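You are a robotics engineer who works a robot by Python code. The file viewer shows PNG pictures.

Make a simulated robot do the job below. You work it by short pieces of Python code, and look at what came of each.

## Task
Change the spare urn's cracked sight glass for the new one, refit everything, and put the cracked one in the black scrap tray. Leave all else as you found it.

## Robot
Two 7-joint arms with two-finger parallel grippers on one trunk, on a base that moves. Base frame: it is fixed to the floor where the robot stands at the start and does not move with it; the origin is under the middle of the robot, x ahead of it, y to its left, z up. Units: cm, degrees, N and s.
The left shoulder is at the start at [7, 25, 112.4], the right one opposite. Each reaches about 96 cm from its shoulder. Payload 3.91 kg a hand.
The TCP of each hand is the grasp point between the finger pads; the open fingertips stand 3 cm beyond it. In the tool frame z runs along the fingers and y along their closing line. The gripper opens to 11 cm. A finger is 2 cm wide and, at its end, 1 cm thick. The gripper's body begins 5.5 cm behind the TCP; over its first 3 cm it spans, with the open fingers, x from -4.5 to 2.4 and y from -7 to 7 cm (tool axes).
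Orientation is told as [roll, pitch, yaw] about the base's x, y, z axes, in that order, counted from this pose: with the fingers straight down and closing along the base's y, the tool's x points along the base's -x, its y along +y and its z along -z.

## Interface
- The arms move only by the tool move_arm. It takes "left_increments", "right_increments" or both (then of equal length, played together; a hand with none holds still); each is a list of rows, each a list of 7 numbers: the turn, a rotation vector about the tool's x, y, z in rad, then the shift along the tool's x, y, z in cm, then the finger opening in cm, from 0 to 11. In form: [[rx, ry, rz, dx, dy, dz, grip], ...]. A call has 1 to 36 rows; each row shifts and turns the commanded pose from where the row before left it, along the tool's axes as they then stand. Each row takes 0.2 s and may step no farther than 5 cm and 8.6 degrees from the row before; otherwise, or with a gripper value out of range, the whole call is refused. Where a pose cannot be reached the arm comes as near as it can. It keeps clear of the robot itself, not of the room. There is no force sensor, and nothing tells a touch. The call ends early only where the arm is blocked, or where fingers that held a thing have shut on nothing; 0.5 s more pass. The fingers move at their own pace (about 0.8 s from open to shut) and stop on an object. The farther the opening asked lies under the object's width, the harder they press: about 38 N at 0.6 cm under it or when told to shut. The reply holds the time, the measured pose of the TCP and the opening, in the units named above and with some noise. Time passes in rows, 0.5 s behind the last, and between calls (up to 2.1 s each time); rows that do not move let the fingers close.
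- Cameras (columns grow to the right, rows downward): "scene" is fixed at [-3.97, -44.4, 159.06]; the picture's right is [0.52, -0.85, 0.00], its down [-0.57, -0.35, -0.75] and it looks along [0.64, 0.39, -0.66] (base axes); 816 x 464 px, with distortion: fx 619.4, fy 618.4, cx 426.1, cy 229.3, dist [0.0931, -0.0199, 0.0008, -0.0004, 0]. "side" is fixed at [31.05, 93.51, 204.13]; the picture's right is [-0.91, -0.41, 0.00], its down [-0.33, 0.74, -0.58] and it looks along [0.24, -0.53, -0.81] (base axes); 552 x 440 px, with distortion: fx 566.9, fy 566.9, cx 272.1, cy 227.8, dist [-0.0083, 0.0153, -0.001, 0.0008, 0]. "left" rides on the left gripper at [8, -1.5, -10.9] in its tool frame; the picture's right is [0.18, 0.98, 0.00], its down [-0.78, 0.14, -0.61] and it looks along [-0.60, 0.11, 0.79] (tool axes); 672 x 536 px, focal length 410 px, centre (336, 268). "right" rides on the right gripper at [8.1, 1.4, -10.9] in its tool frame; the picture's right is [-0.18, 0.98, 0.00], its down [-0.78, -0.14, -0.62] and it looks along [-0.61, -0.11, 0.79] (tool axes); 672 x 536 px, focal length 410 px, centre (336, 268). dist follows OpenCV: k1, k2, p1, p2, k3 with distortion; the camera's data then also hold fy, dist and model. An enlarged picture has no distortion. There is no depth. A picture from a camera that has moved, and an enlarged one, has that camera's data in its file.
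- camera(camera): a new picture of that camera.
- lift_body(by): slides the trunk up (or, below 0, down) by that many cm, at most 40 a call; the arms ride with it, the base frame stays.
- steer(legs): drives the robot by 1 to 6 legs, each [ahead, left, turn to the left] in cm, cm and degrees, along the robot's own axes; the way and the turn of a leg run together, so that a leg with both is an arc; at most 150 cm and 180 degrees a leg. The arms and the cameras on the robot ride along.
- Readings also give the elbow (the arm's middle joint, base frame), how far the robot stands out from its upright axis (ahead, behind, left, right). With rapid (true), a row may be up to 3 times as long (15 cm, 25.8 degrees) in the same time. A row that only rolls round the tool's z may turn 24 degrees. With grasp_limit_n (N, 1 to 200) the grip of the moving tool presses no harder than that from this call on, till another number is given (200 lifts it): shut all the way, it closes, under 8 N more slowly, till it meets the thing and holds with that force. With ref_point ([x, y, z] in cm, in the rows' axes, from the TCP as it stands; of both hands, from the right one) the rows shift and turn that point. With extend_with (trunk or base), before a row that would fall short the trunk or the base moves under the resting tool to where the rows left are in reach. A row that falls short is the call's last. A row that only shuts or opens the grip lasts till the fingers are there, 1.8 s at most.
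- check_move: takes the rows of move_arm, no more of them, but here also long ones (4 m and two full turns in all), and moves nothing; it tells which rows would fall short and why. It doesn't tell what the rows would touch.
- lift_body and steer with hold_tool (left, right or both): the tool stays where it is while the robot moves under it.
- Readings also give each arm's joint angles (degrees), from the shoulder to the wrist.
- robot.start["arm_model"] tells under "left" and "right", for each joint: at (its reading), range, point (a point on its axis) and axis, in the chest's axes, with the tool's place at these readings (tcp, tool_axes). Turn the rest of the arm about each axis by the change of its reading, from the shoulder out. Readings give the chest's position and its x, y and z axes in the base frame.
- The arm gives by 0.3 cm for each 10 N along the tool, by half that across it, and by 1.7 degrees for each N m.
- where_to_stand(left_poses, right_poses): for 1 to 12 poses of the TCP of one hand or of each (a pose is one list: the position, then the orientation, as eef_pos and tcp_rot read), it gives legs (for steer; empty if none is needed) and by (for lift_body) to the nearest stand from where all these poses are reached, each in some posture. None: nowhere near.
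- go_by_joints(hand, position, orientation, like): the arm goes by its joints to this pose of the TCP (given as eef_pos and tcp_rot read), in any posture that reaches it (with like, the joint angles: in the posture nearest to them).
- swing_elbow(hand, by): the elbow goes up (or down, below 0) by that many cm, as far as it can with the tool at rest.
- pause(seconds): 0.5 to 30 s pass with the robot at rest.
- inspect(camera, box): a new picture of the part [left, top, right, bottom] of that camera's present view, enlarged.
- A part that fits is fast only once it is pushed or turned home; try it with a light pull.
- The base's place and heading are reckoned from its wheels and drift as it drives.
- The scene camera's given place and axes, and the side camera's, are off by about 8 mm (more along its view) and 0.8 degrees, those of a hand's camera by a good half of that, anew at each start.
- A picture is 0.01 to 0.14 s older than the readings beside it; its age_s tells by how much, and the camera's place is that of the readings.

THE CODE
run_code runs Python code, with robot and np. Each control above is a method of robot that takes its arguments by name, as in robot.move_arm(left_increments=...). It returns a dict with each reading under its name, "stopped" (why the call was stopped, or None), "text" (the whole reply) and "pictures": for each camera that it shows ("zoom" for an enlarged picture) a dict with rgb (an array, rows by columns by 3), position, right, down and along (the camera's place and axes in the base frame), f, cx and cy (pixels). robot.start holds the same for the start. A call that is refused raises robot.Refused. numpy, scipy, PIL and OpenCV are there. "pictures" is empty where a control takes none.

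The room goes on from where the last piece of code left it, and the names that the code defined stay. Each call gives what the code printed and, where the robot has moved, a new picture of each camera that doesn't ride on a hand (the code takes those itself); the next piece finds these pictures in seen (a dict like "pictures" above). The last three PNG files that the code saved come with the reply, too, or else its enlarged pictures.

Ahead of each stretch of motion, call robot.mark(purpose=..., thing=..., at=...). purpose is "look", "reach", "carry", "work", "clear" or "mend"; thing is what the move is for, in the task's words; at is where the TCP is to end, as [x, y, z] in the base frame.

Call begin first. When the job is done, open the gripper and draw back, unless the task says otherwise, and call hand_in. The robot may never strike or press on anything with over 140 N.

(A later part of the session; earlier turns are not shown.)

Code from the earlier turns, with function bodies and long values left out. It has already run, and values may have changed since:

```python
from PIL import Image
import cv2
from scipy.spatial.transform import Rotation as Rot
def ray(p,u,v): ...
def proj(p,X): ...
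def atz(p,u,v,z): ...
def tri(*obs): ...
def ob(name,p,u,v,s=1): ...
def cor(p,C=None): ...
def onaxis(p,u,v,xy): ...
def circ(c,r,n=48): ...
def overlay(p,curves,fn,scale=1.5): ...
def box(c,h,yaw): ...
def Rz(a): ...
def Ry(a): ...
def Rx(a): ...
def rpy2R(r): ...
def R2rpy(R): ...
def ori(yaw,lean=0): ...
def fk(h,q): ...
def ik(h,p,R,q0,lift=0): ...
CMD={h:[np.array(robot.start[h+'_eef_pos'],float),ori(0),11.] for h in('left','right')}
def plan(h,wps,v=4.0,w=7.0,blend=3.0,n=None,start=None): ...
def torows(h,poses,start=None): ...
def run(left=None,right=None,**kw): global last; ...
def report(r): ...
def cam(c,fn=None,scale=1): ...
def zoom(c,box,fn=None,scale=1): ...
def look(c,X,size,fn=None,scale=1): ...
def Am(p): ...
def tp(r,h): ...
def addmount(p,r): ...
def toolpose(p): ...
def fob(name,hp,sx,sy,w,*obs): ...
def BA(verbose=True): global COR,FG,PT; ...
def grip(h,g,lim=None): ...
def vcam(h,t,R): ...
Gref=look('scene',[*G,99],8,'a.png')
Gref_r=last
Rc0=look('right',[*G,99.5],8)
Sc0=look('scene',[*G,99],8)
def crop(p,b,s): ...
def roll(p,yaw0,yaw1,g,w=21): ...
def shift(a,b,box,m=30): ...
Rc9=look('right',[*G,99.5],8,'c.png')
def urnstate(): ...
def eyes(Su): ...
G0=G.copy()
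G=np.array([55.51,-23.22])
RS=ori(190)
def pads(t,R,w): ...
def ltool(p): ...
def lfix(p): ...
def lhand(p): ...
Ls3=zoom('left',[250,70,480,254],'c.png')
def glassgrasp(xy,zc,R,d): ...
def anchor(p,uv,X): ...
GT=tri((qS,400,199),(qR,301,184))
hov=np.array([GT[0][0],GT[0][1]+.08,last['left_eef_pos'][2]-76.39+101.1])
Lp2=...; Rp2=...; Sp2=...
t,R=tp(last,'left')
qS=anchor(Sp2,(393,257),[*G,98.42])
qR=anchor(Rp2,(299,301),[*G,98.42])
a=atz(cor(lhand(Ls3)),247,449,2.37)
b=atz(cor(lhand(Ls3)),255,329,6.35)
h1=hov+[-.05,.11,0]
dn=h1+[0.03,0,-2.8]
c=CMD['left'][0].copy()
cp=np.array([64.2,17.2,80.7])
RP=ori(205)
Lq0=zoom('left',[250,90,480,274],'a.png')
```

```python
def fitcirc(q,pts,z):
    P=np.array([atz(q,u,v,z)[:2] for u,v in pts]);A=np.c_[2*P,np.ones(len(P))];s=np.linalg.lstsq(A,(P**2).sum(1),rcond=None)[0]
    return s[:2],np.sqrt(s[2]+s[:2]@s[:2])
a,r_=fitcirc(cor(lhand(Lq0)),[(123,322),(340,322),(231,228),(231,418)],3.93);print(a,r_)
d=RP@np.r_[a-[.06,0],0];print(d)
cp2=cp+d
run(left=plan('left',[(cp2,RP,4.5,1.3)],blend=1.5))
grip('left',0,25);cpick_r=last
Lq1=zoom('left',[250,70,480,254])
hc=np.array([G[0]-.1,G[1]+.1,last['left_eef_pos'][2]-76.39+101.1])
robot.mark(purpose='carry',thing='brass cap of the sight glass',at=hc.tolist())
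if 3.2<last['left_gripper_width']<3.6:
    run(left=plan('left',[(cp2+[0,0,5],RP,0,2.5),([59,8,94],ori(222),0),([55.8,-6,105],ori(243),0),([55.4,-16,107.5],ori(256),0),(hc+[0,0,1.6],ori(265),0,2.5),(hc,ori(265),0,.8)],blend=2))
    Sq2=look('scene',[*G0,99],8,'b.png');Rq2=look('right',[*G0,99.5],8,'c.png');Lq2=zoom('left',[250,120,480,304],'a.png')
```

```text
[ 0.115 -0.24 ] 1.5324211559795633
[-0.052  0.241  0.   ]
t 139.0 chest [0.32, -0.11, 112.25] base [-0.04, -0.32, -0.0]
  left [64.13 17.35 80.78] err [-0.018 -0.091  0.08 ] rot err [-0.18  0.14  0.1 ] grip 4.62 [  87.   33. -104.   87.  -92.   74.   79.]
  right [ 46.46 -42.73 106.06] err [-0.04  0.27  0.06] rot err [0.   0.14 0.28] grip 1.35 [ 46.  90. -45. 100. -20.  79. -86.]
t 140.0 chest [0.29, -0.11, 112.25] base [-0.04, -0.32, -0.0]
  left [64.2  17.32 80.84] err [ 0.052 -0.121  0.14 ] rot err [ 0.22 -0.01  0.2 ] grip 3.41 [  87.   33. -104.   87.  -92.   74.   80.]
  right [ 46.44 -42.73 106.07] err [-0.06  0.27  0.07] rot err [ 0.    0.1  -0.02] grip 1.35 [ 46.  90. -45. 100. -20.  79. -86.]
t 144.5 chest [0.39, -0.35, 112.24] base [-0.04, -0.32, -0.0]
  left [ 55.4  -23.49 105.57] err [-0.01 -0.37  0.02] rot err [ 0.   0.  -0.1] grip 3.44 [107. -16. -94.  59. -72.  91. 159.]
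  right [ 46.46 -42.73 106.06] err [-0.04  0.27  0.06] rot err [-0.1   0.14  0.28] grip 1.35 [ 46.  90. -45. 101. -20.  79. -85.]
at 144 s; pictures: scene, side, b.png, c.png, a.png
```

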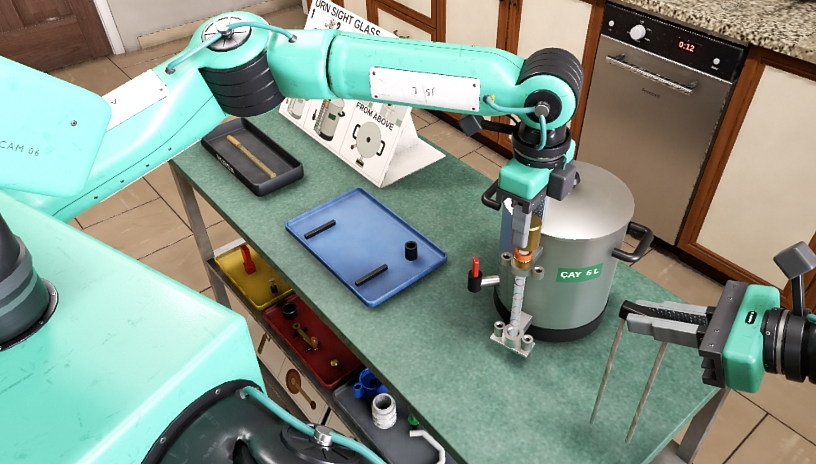

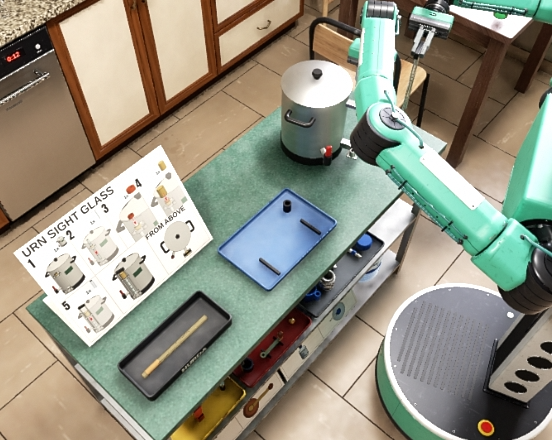

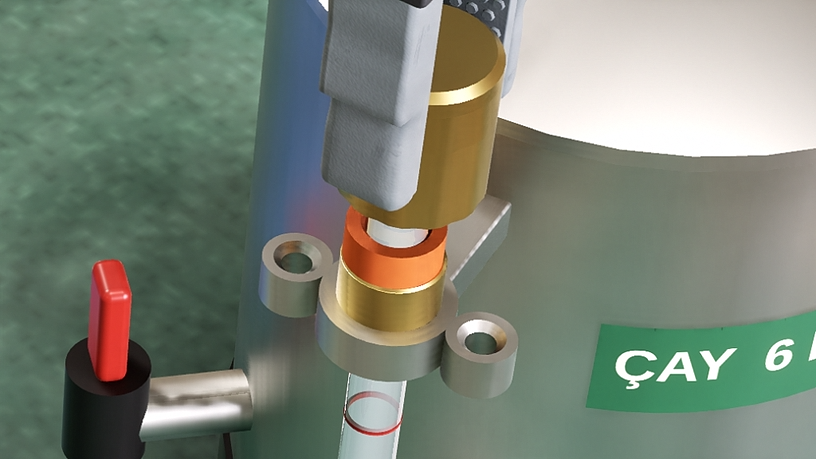

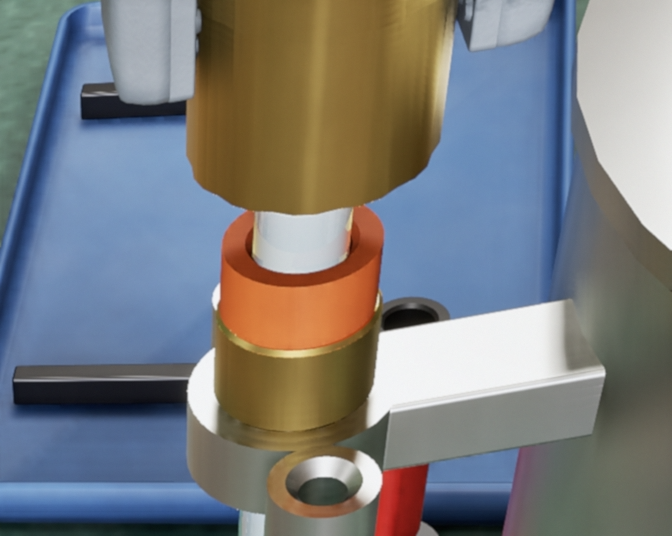

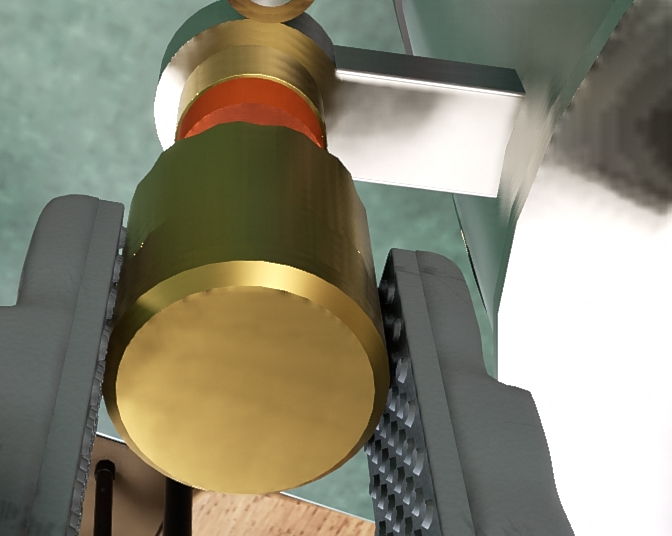

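```python
t,R=tp(last,'left')
a,ra=fitcirc(cor(lhand(Lq2)),[(116,388),(374,390),(247,287),(245,493)],.4)
b,rb=fitcirc(cor(lhand(Lq2)),[(154,108),(165,65),(200,33),(250,19),(300,33),(334,63)],8.45)
print(a,ra,b,rb,'cap-collar',R@np.r_[a-b,-8])
qS=anchor(Sq2,(393,257),[*G,98.42]);qR=anchor(Rq2,(299,301),[*G,98.42])
c1,r1=fitcirc(qS,[(345,198),(372,218),(410,229),(450,223),(476,207),(487,183)],101.12);print(c1-G,r1)
c2,r2=fitcirc(qR,[(187,160),(200,187),(240,207),(298,215),(365,204),(415,176),(441,135)],101.12);print(c2-G,r2)
```

```text
[ 0.01  -0.004] 1.5349604616656027 [0.077 0.029] 1.676866381587706 cap-collar [-0.039 -0.064  8.   ]
[-0.036 -0.171] 1.7391245431528664
[-0.081 -0.356] 1.7492128857234217
at 144 s; pictures: none, as the robot has not moved
```

```python
h2=hc+[.03,.06,-1.3]
robot.mark(purpose='work',thing='brass cap of the sight glass',at=[*G.tolist(),101.6])
run(left=plan('left',[(h2,ori(265),0,.5)],blend=1))
Sq3=look('scene',[*G0,99],8);Rq3=look('right',[*G0,99.5],8);Lq3=zoom('left',[250,120,480,304],'a.png')
def ov2(q,curves,fn,scale=1.5):
    im=cv2.resize(q['rgb'],None,fx=scale,fy=scale,interpolation=cv2.INTER_CUBIC).copy()
    for c in curves: cv2.polylines(im,[np.round(proj(q,c)*scale*16).astype(np.int32)],False,(255,0,255),1,cv2.LINE_AA,4)
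    Image.fromarray(im).save(fn)
zb=last['left_eef_pos'][2]-4.5
sh=shift(Rq2,Rq3,[390,300,610,470])[0];print(sh)
ov2(anchor(Sq3,(393,257),[*G,98.42]),[circ([*G,zb],1.74),circ([*G,97.12],1.7)],'b.png');ov2(anchor(Rq3,np.array([299,301])+sh,[*G,98.42]),[circ([*G,zb],1.74),circ([*G,97.12],1.7)],'c.png')
```

```text
t 146.0 chest [0.39, -0.35, 112.24] base [-0.04, -0.32, -0.0]
  left [ 55.67 -23.28 104.13] err [ 0.23 -0.22 -0.12] rot err [ 0.   0.  -0.1] grip 3.44 [106. -16. -95.  60. -72.  90. 160.]
  right [ 46.46 -42.73 106.06] err [-0.04  0.27  0.06] rot err [-0.1   0.14  0.28] grip 1.35 [ 46.  90. -45. 101. -20.  79. -85.]
[ 0.096 -0.253]
at 146 s; pictures: scene, side, a.png, b.png, c.png
```

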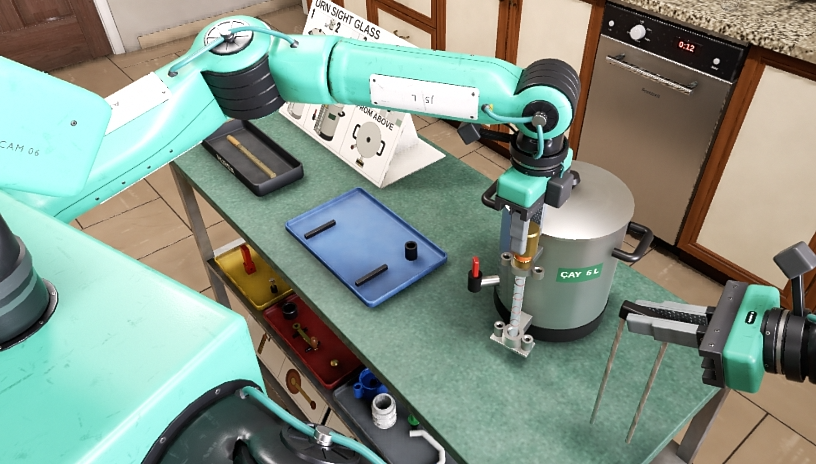

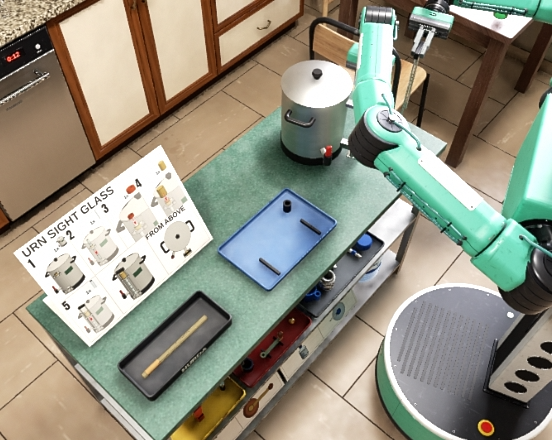

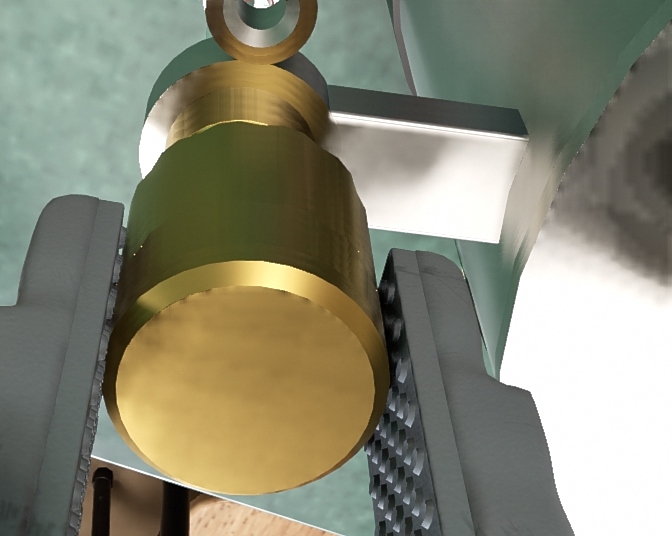

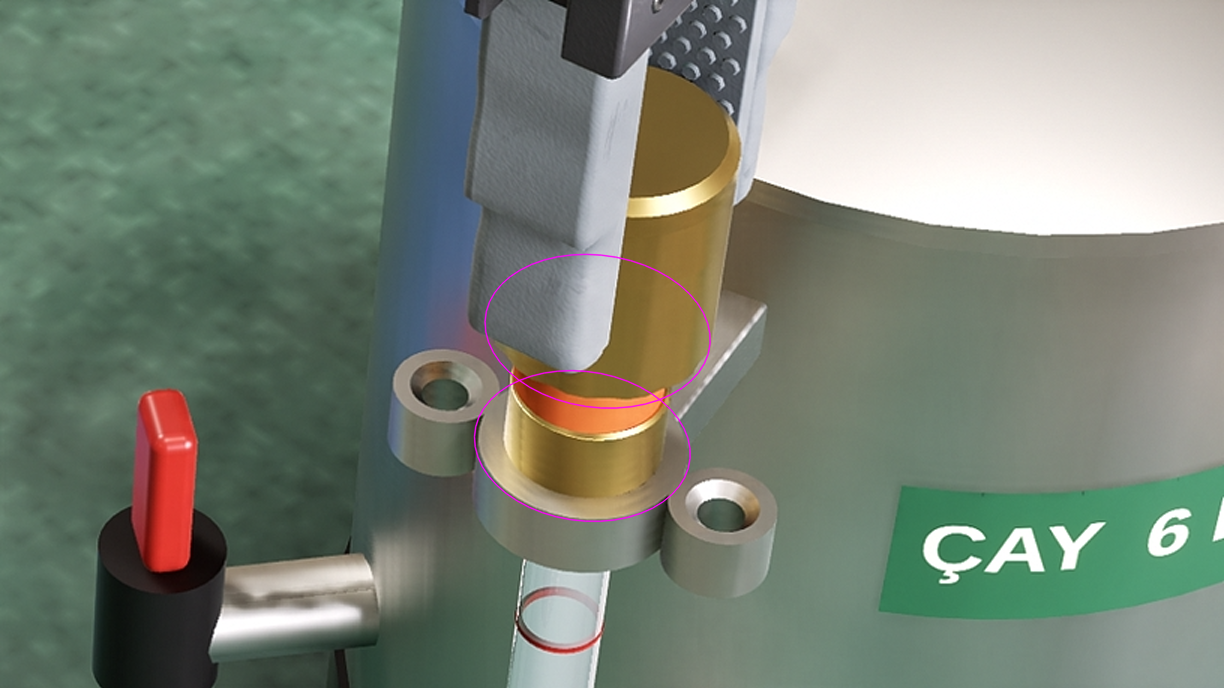

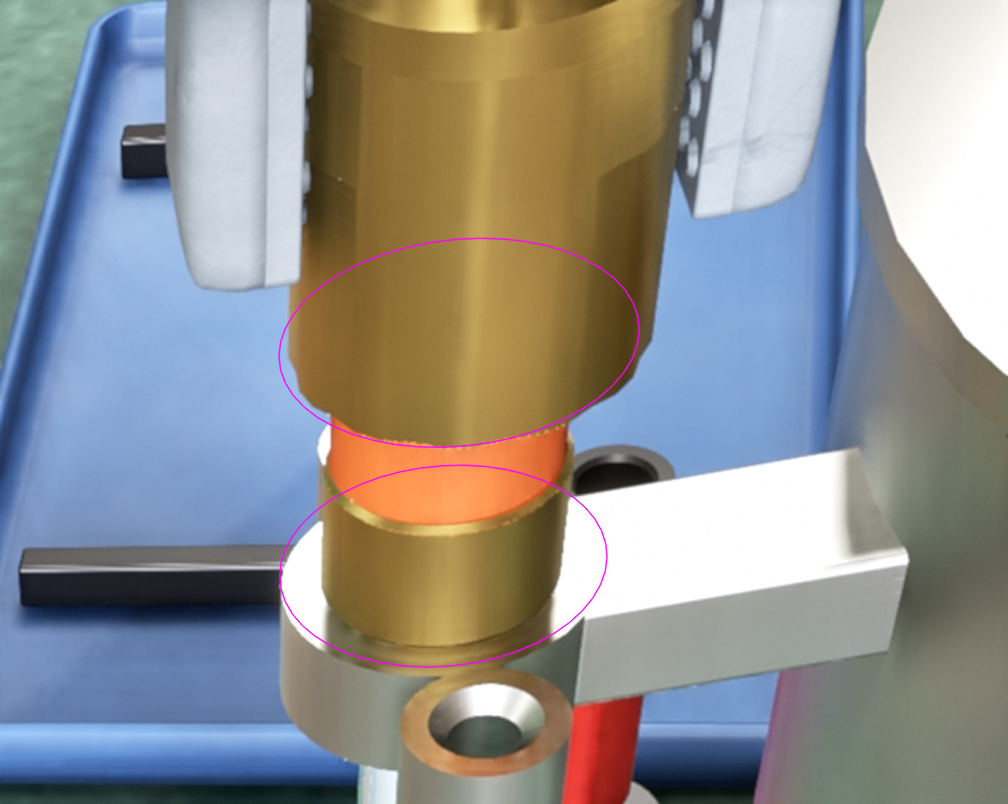

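```python
h3=np.array([h2[0]-.13,h2[1],101.9])
run(left=plan('left',[([h3[0],h3[1],h2[2]-.15],ori(265),0,.2),(h3,ori(265),0,.45)],blend=1))
Sq4=look('scene',[*G0,99],8,'b.png');Rq4=look('right',[*G0,99.5],8,'c.png');Lq4=zoom('left',[250,120,480,304]);print(shift(Lq3,Lq4,[130,250,370,500]));urnstate()
Image.fromarray(np.vstack([crop(p,[160,360,460,470],3) for p in(Rc9,Rq4)])).save('a.png')
```

```text
t 147.7 chest [0.35, -0.35, 112.27] base [-0.04, -0.32, -0.0]
  left [ 55.49 -23.11 102.25] err [ 0.18 -0.05  0.35] rot err [-0.11 -0.09 -0.1 ] grip 3.41 [105. -15. -96.  61. -73.  88. 160.]
  right [ 46.42 -42.74 106.07] err [-0.08  0.26  0.07] rot err [-0.1   0.07 -0.01] grip 1.35 [ 46.  90. -45. 101. -20.  79. -85.]
(array([ 0.283, -0.257]), 0.87)
lower (array([-17.306,  11.114]), 0.87) base (array([-8.419, 13.155]), 0.98) upper (array([-19.268,  10.638]), 0.64) (array([-18.907,  10.047]), 0.78)
at 148 s; pictures: scene, side, b.png, c.png, a.png
```

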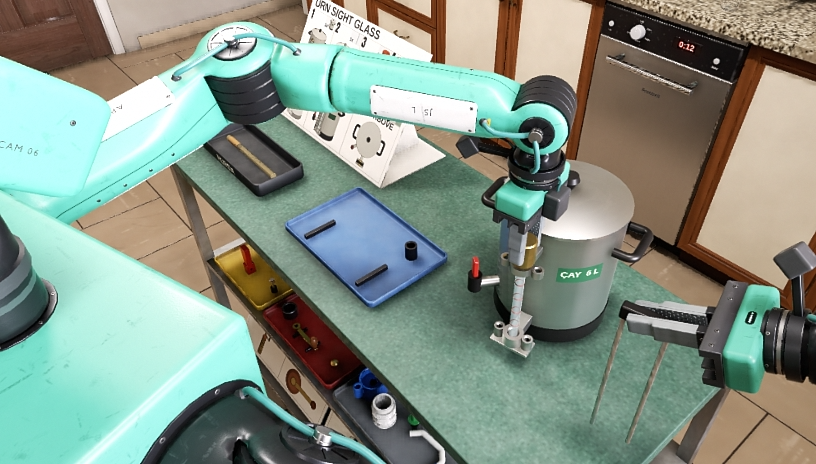

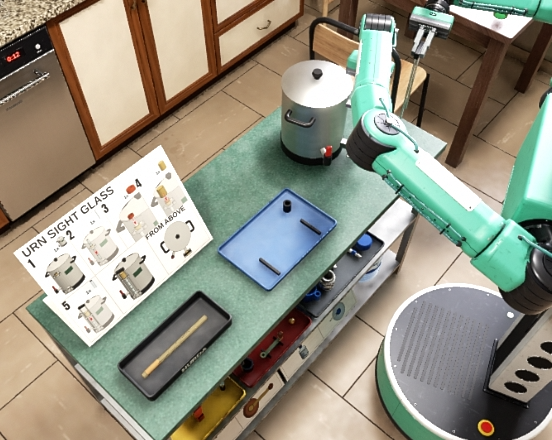

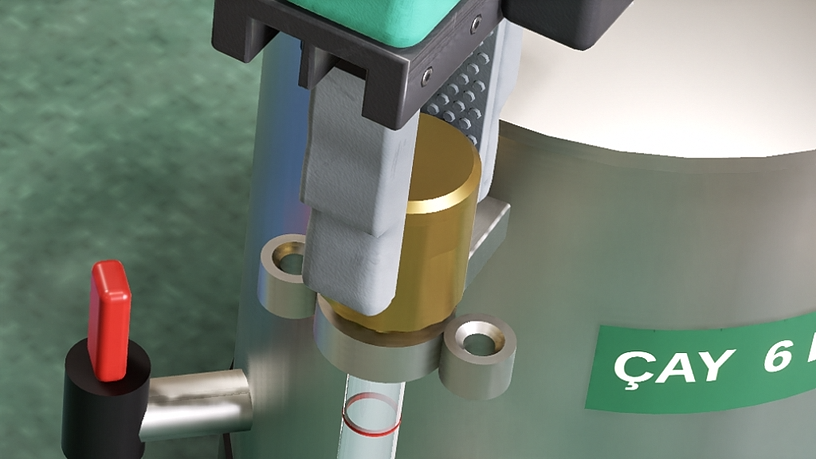

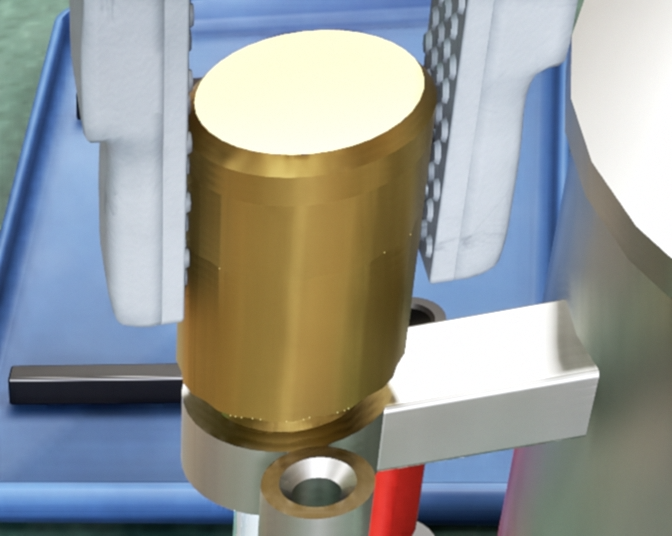

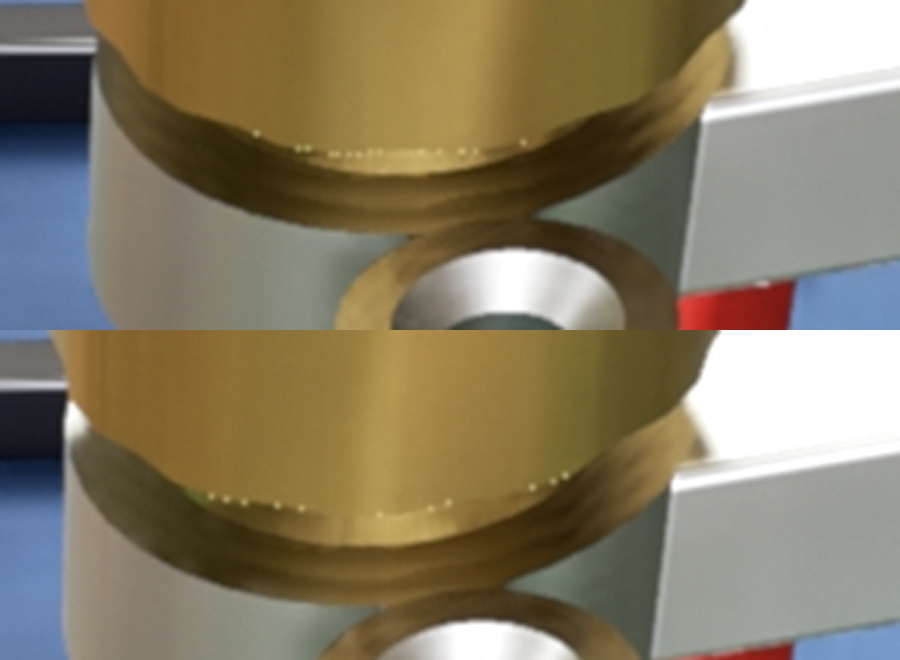

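```python
h4=h3+[.06,-.04,0]
run(left=[[h4,ori(260),0]]+roll(h4,260,-55,0,w=19))
Sq5=look('scene',[*G0,99],8,'b.png');Rq5=look('right',[*G0,99.5],8,'c.png');Lq5=zoom('left',[250,120,480,304]);urnstate()
Image.fromarray(np.vstack([crop(p,[160,360,460,470],3) for p in(Rq4,Rq5)])).save('a.png')
```

```text
t 152.0 chest [0.4, -0.36, 112.25] base [-0.04, -0.32, -0.0]
  left [ 55.38 -23.27 102.09] err [ 0.01 -0.17  0.19] rot err [-0.02 -0.14  0.4 ] grip 3.42 [  97.  -15.  -85.   61.  -85.   96. -158.]
  right [ 46.46 -42.72 106.07] err [-0.04  0.28  0.07] rot err [-0.1   0.07 -0.01] grip 1.35 [ 46.  90. -45. 101. -20.  79. -85.]
lower (array([-17.343,  11.167]), 0.86) base (array([-8.349, 13.201]), 0.98) upper (array([-19.688,  11.88 ]), 0.7) (array([-18.964,  10.274]), 0.93)
at 152 s; pictures: scene, side, b.png, c.png, a.png
```

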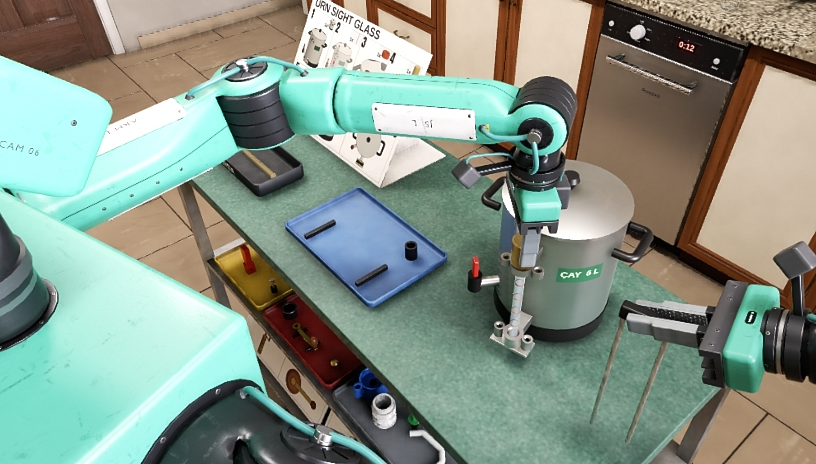

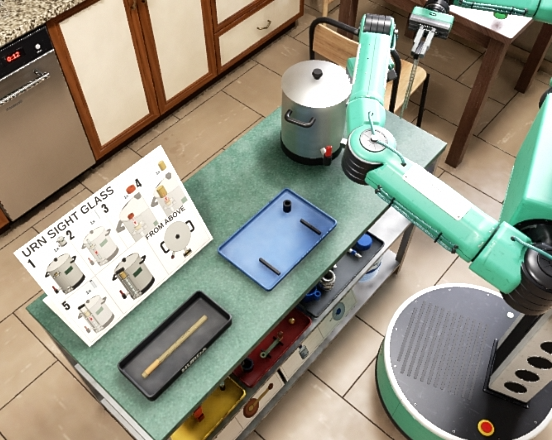

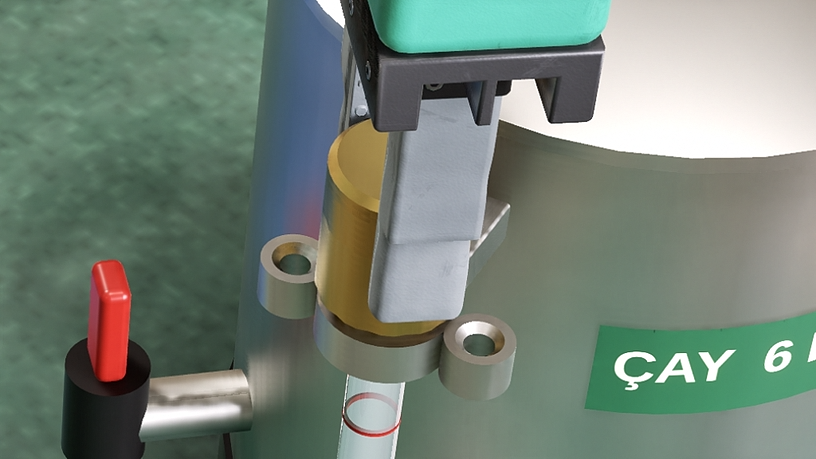

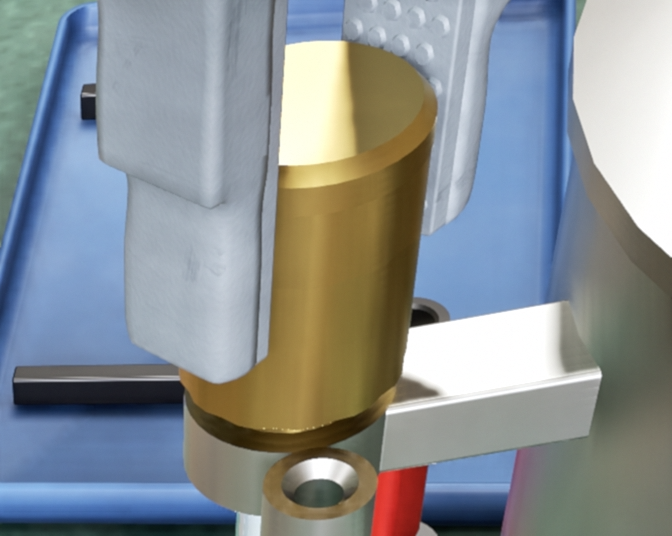

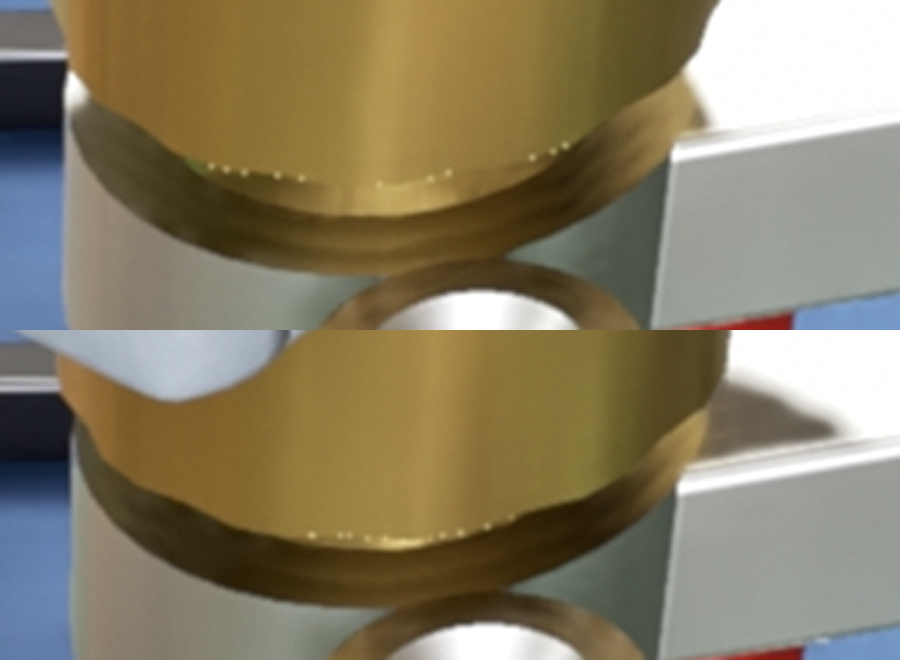

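```python
def stroke(p,y0,y1,dz,w=19):
    p0=CMD['left'][0].copy();yc=-55
    run(left=[[p0,ori(yc),4.4]]+roll(p0,yc,y0,4.4)+[[p,ori(y0),0]])
    q=np.array(p)-[0,0,dz]
    run(left=[[q,ori(y0-5),0]]+roll(q,y0-5,y1,0,w=w))
stroke(h4,265,-55,.15)
Rq6=look('right',[*G0,99.5],8);urnstate()
if abs(np.degrees(Rot.from_matrix(tp(last,'left')[1]@CMD['left'][1].T).magnitude()))<1:
    stroke(CMD['left'][0].copy(),265,-55,.15,w=16)
Sq7=look('scene',[*G0,99],8,'b.png');Rq7=look('right',[*G0,99.5],8,'c.png');Lq7=zoom('left',[250,120,480,304]);urnstate()
Image.fromarray(np.vstack([crop(p,[160,370,460,470],3) for p in(Rq6,Rq7,Rc0)])).save('a.png')
```

```text
t 157.1 chest [0.41, -0.39, 112.37] base [-0.04, -0.32, -0.0]
  left [ 55.5  -23.11 101.88] err [ 0.13 -0.01 -0.02] rot err [ 0.19 -0.12  0.1 ] grip 3.44 [105. -15. -96.  61. -73.  88. 160.]
  right [ 46.46 -42.72 106.07] err [-0.04  0.28  0.07] rot err [-0.1   0.07 -0.01] grip 1.35 [ 46.  90. -45. 101. -20.  79. -85.]
t 161.3 chest [0.41, -0.38, 112.38] base [-0.04, -0.32, -0.0]
  left [ 55.43 -23.18 101.88] err [ 0.06 -0.08  0.13] rot err [0.08 0.06 0.  ] grip 3.44 [  97.  -15.  -85.   61.  -85.   96. -158.]
  right [ 46.46 -42.73 106.07] err [-0.04  0.27  0.07] rot err [-0.1   0.07 -0.01] grip 1.35 [ 46.  90. -45. 101. -20.  79. -85.]
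lower (array([-17.081,  10.587]), 0.86) base (array([-8.641, 13.091]), 0.99) upper (array([-18.167,   8.071]), 0.68) (array([-18.046,   8.878]), 0.93)
t 166.3 chest [0.45, -0.42, 112.32] base [-0.03, -0.32, -0.0]
  left [ 55.46 -23.3  101.83] err [ 0.09 -0.2   0.08] rot err [0.21 0.08 0.  ] grip 3.41 [105. -16. -97.  61. -73.  88. 160.]
  right [ 46.47 -42.74 106.06] err [-0.03  0.26  0.06] rot err [0.01 0.17 0.27] grip 1.35 [ 46.  90. -45. 101. -20.  79. -85.]
t 171.1 chest [0.59, -0.4, 112.32] base [-0.04, -0.32, -0.0]
  left [ 55.59 -23.21 101.6 ] err [ 0.22 -0.11  0.  ] rot err [0.02 0.14 0.  ] grip 3.41 [  97.  -15.  -86.   61.  -85.   95. -158.]
  right [ 46.47 -42.76 106.05] err [-0.03  0.24  0.05] rot err [0.01 0.17 0.17] grip 1.35 [ 46.  90. -45. 101. -20.  79. -85.]
lower (array([-17.178,  10.591]), 0.86) base (array([-8.538, 13.123]), 0.99) upper (array([-19.07 ,  10.517]), 0.71) (array([-18.176,   8.905]), 0.92)
at 171 s; pictures: scene, side, b.png, c.png, a.png
```

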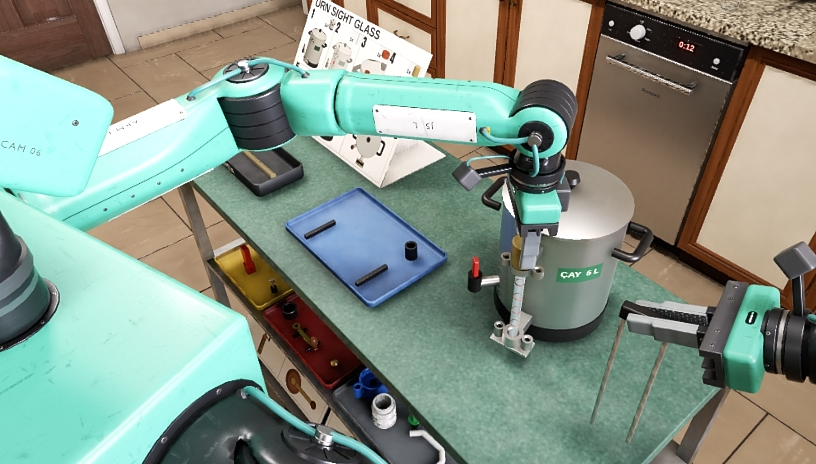

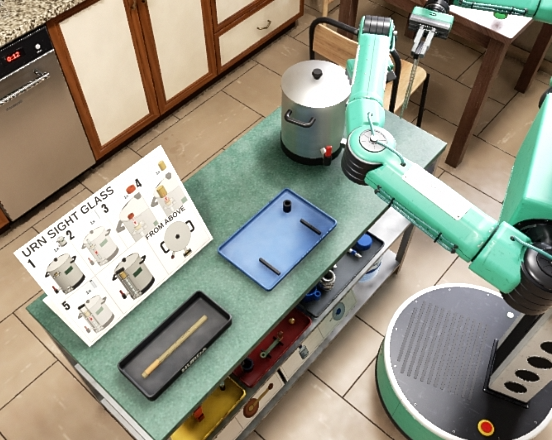

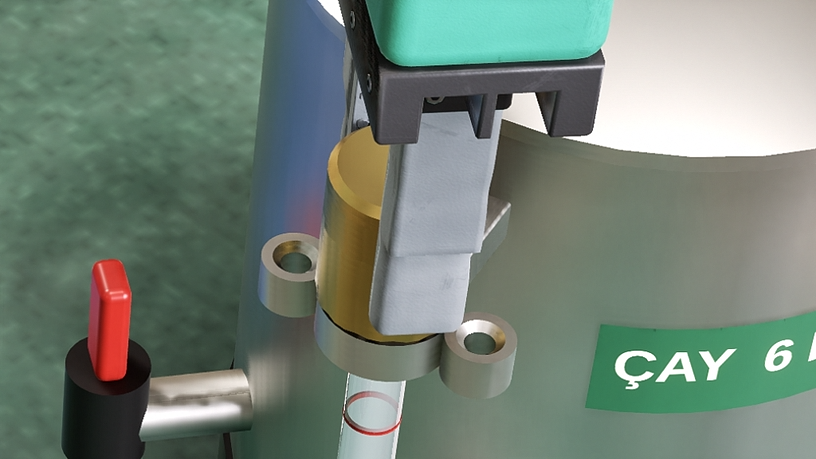

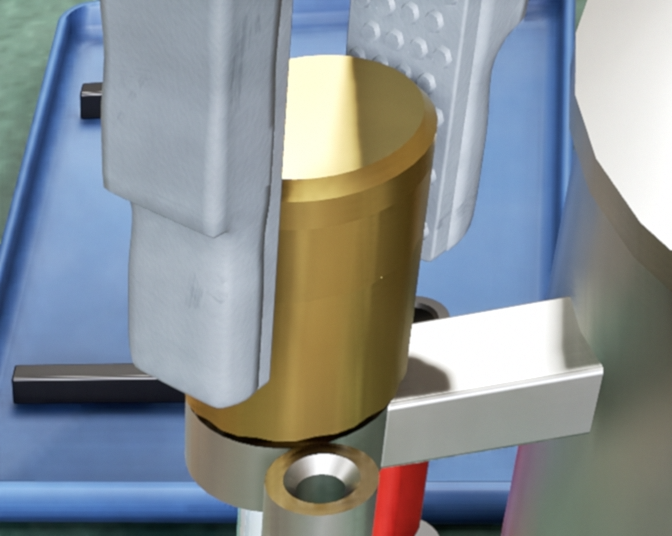

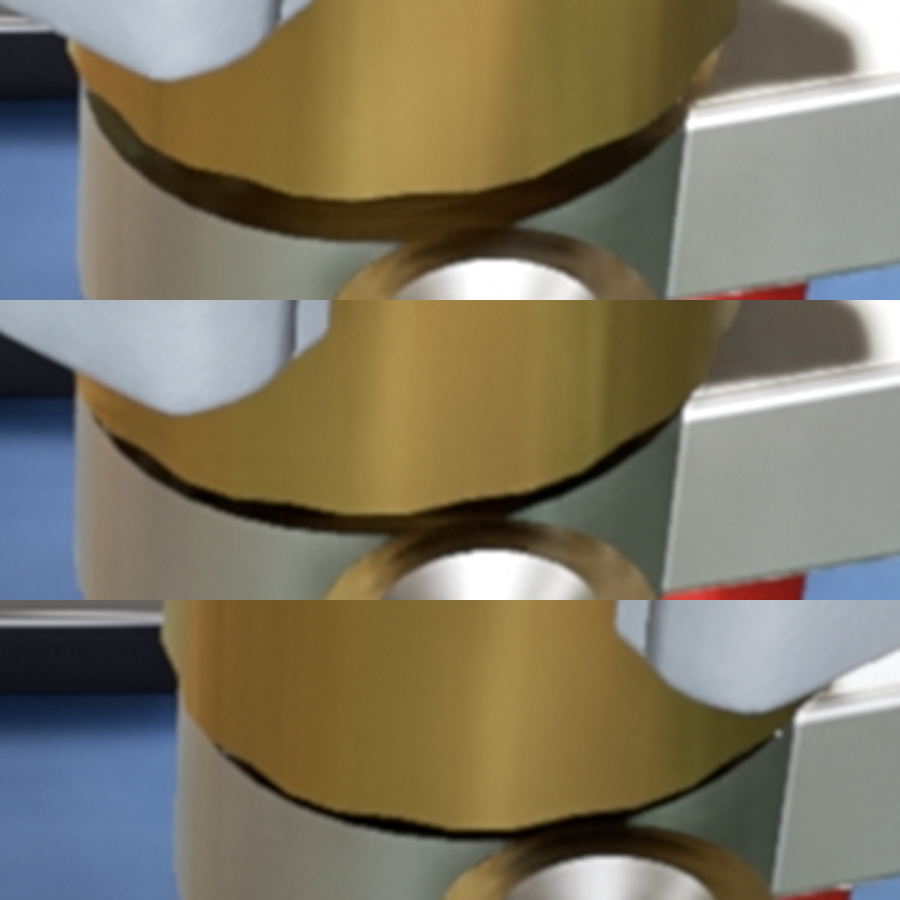

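```python
stroke(CMD['left'][0].copy(),130,25,.05,w=12)
Sq8=look('scene',[*G0,99],8,'b.png');Rq8=look('right',[*G0,99.5],8);Lq8=zoom('left',[250,70,480,254],'c.png');urnstate()
Image.fromarray(np.vstack([crop(p,[160,370,460,470],3) for p in(Rq7,Rq8,Rc0)])).save('a.png')
```

```text
t 174.6 chest [0.56, -0.35, 112.32] base [-0.04, -0.32, -0.0]
  left [ 55.43 -23.22 101.53] err [ 0.06 -0.12 -0.07] rot err [0.  0.  0.3] grip 3.46 [100. -15. -90.  61. -81.  92.  27.]
  right [ 46.48 -42.73 106.05] err [-0.02  0.27  0.05] rot err [0.01 0.17 0.27] grip 1.35 [ 46.  90. -45. 101. -20.  79. -85.]
t 177.2 chest [0.58, -0.35, 112.32] base [-0.04, -0.32, -0.0]
  left [ 55.38 -23.21 101.49] err [ 0.01 -0.11 -0.06] rot err [0.  0.  0.1] grip 3.46 [ 98. -15. -87.  61. -84.  94. -78.]
  right [ 46.48 -42.73 106.06] err [-0.02  0.27  0.06] rot err [0.01 0.17 0.27] grip 1.35 [ 46.  90. -45. 101. -20.  79. -85.]
lower (array([-17.153,  10.589]), 0.86) base (array([-8.537, 13.125]), 0.99) upper (array([-19.072,  10.649]), 0.67) (array([  6.718, -20.572]), 0.41)
at 177 s; pictures: scene, side, b.png, c.png, a.png
```

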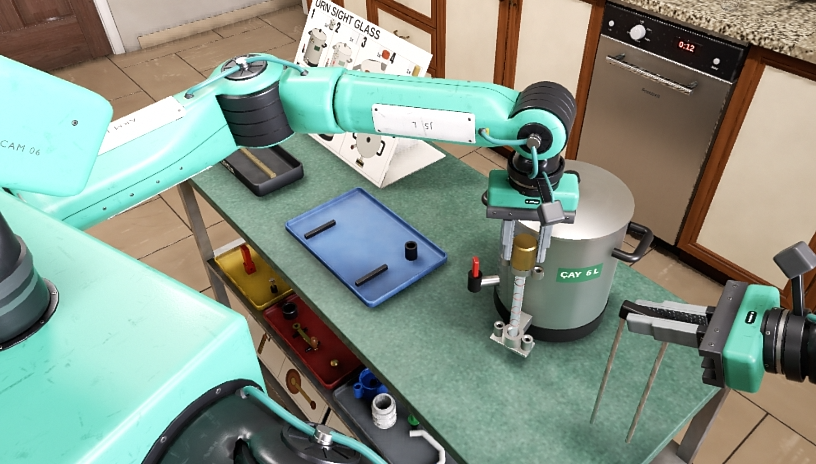

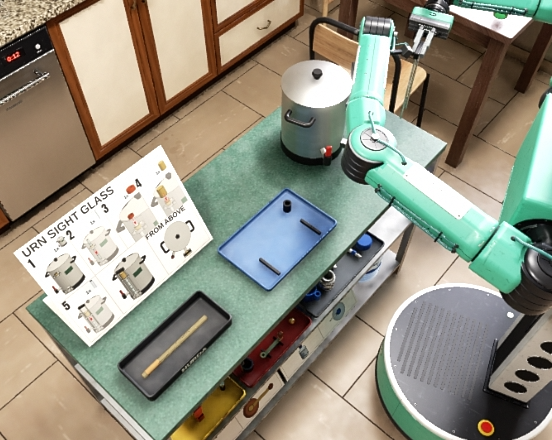

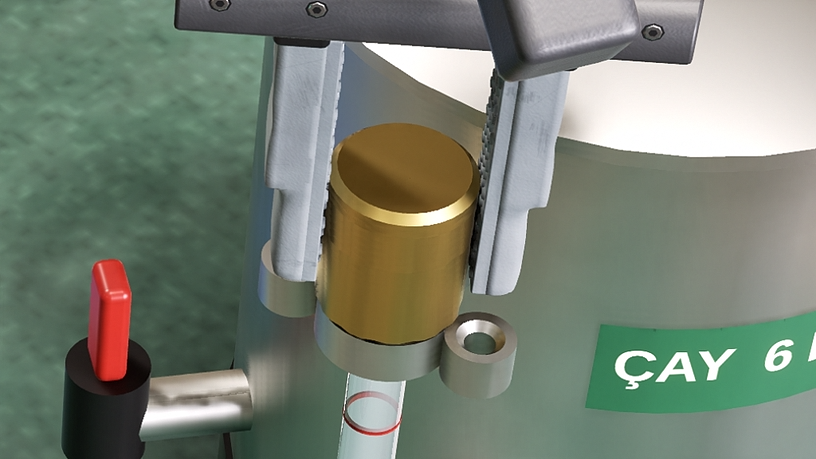

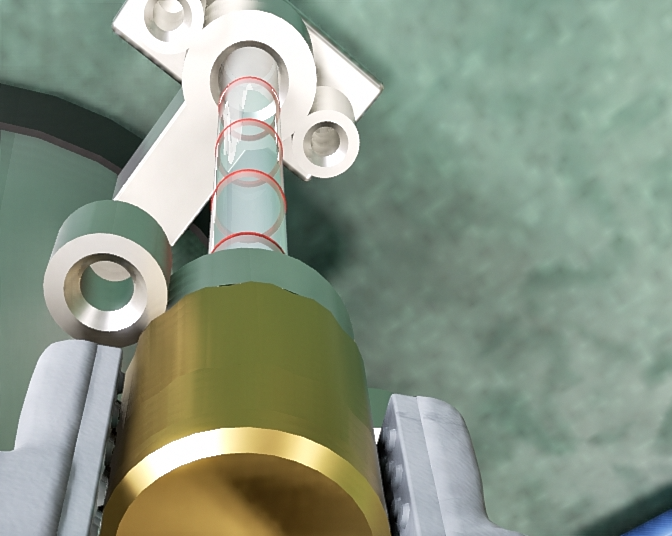

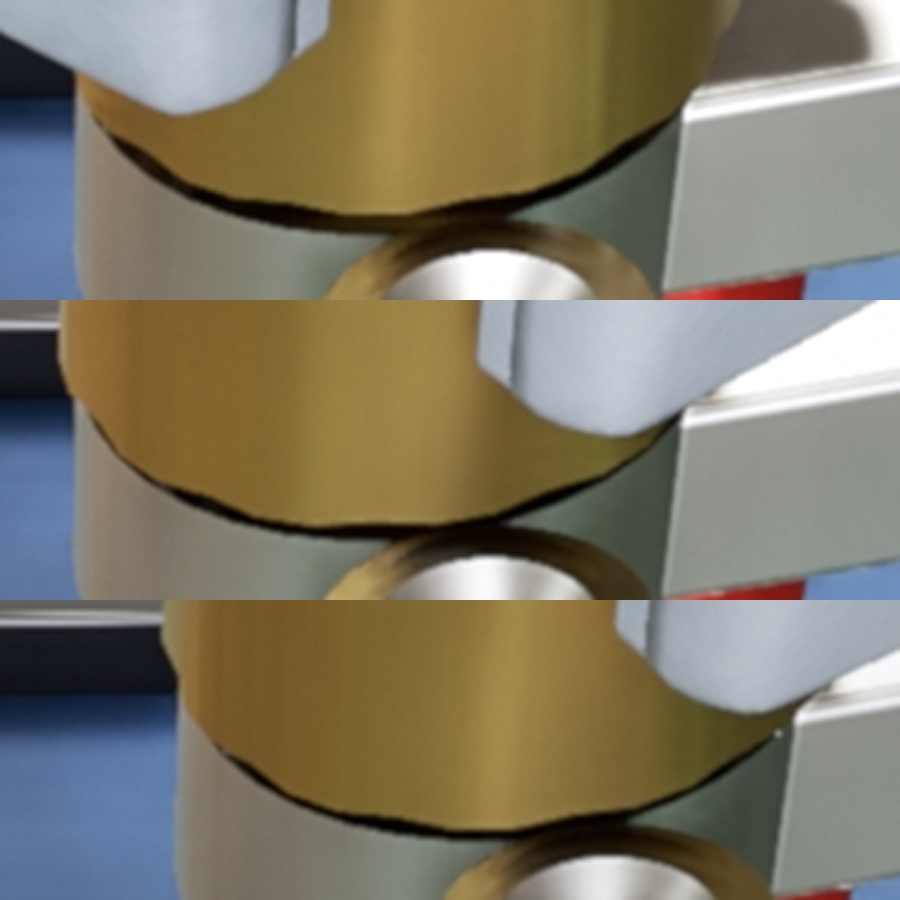

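```python
c=CMD['left'][0].copy()
run(left=roll(c,25,5,0,w=6))
Sq9=look('scene',[*G0,99],8);Rq9=look('right',[*G0,99.5],8);Lq9=zoom('left',[250,70,480,254]);urnstate()
Image.fromarray(np.vstack([crop(p,[130,255,380,345],4) for p in(Lq8,Lq9)])).save('a.png')
Image.fromarray(np.vstack([crop(p,[300,290,490,370],4) for p in(Sq8,Sq9,Sc0)])).save('b.png')
```

```text
t 178.4 chest [0.5, -0.38, 112.29] base [-0.04, -0.32, -0.0]
  left [ 55.28 -23.29 101.4 ] err [-0.09 -0.19 -0.15] rot err [0.  0.  0.5] grip 3.46 [ 98. -15. -87.  62. -84.  94. -97.]
  right [ 46.45 -42.75 106.06] err [-0.05  0.25  0.06] rot err [0.01 0.17 0.27] grip 1.35 [ 46.  90. -45. 101. -20.  79. -85.]
lower (array([-17.183,  10.592]), 0.87) base (array([-8.539, 13.118]), 0.98) upper (array([-19.046,  11.214]), 0.91) (array([-18.096,   9.104]), 0.87)
at 178 s; pictures: scene, side, a.png, b.png
```

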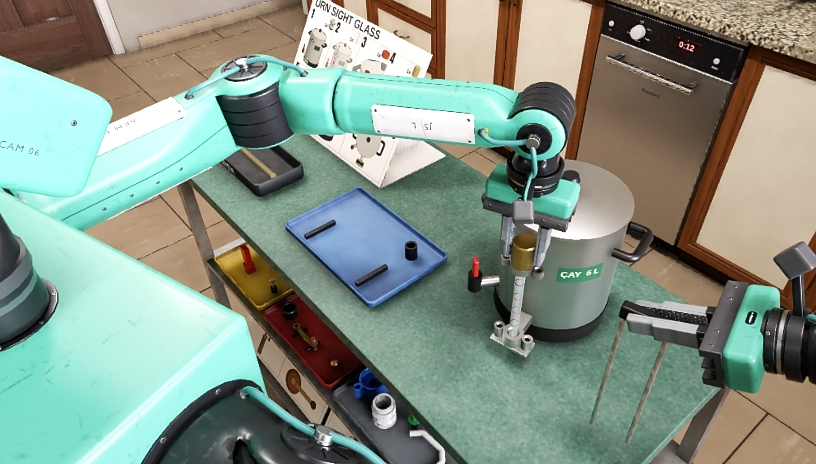

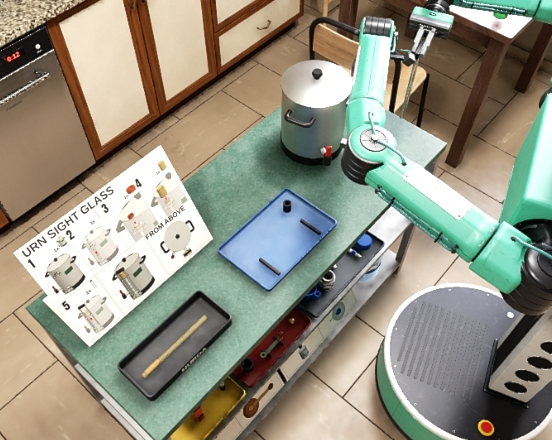

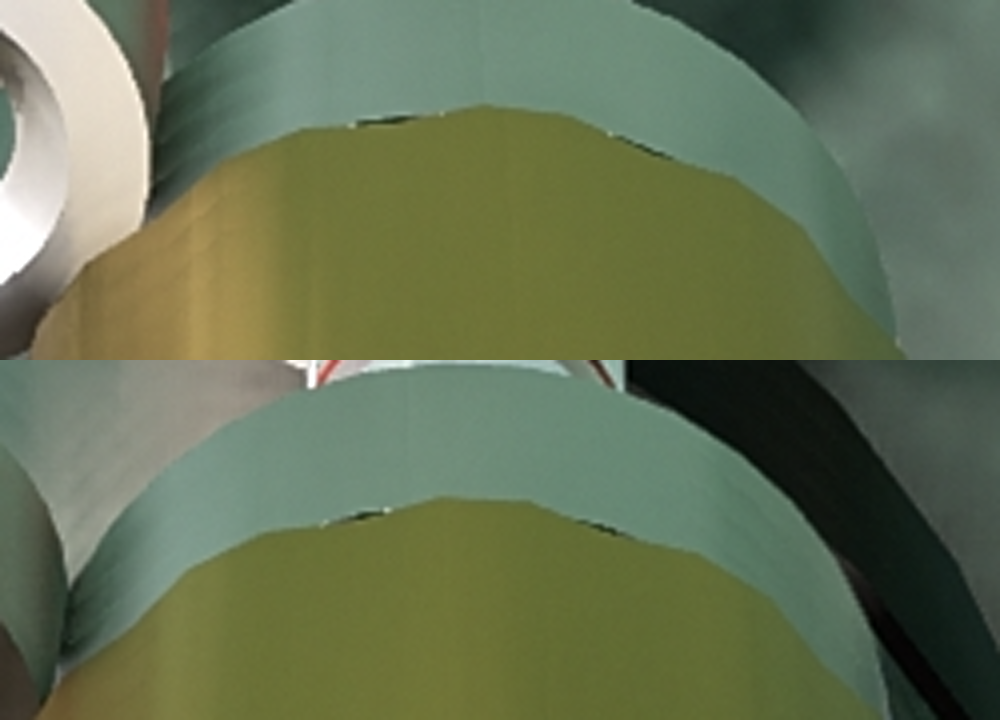

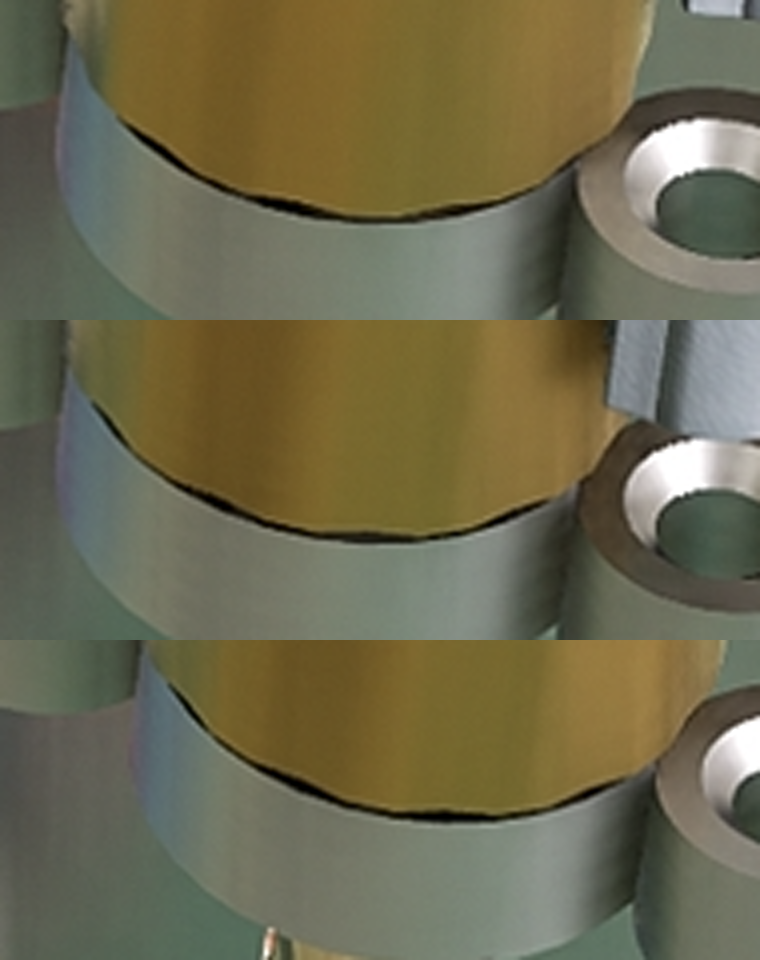

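```python
c=CMD['left'][0].copy();rest=np.array([59.5,5,107])
robot.mark(purpose='clear',thing='brass cap of the sight glass',at=rest.tolist())
run(left=[[c,ori(5),5.5]]+plan('left',[(c+[0,0,5.5],ori(5),6,2),(rest,ori(0),11)],blend=2,start=[c,ori(5),5.5]))
Se=look('scene',[*G0,99],8);De=look('side',[*G,92],22,'a.png',2)
e0=eyes(Gref);e1=eyes(Se);print(e0,e1,[np.degrees(np.arctan2(*(e[0]-e[1])[:2])) for e in(e0,e1)])
t0,R0_=tp(Gref_r,'right');t,R=tp(last,'right')
tipsT=[R0_.T@(np.array([*xy,98.8])-t0) for xy in([56.1,-20.97],[55.94,-25.91])]
tipsW=[t+R@x for x in tipsT];print(tipsW)
overlay(look('scene',np.mean(tipsW,0),8),[circ(x,.3) for x in tipsW],'b.png');overlay(look('side',np.mean(tipsW,0),8),[circ(x,.3) for x in tipsW],'c.png',2)
```

```text
t 181.6 chest [0.3, -0.19, 112.29] base [-0.04, -0.32, -0.0]
  left [ 59.57   4.95 106.94] err [ 0.07 -0.05 -0.06] rot err [0.1 0.  0.2] grip 10.84 [  99.   22.  -82.   90.  -82.  101. -111.]
  right [ 46.45 -42.75 106.06] err [-0.05  0.25  0.06] rot err [0.01 0.17 0.27] grip 1.35 [ 46.  90. -45. 100. -20.  79. -86.]
(array([ 56.189, -20.958,  97.11 ]), array([ 56.053, -25.895,  97.11 ]), array([ 56.121, -23.427,  97.11 ])) (array([ 55.695, -20.715,  97.11 ]), array([ 55.51 , -25.658,  97.11 ]), array([ 55.602, -23.186,  97.11 ])) [np.float64(1.573837908815854), np.float64(2.14702625198321)]
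[array([ 46.641, -39.178,  82.216]), array([ 46.481, -44.118,  82.208])]
at 182 s; pictures: scene, side, a.png, b.png, c.png
```

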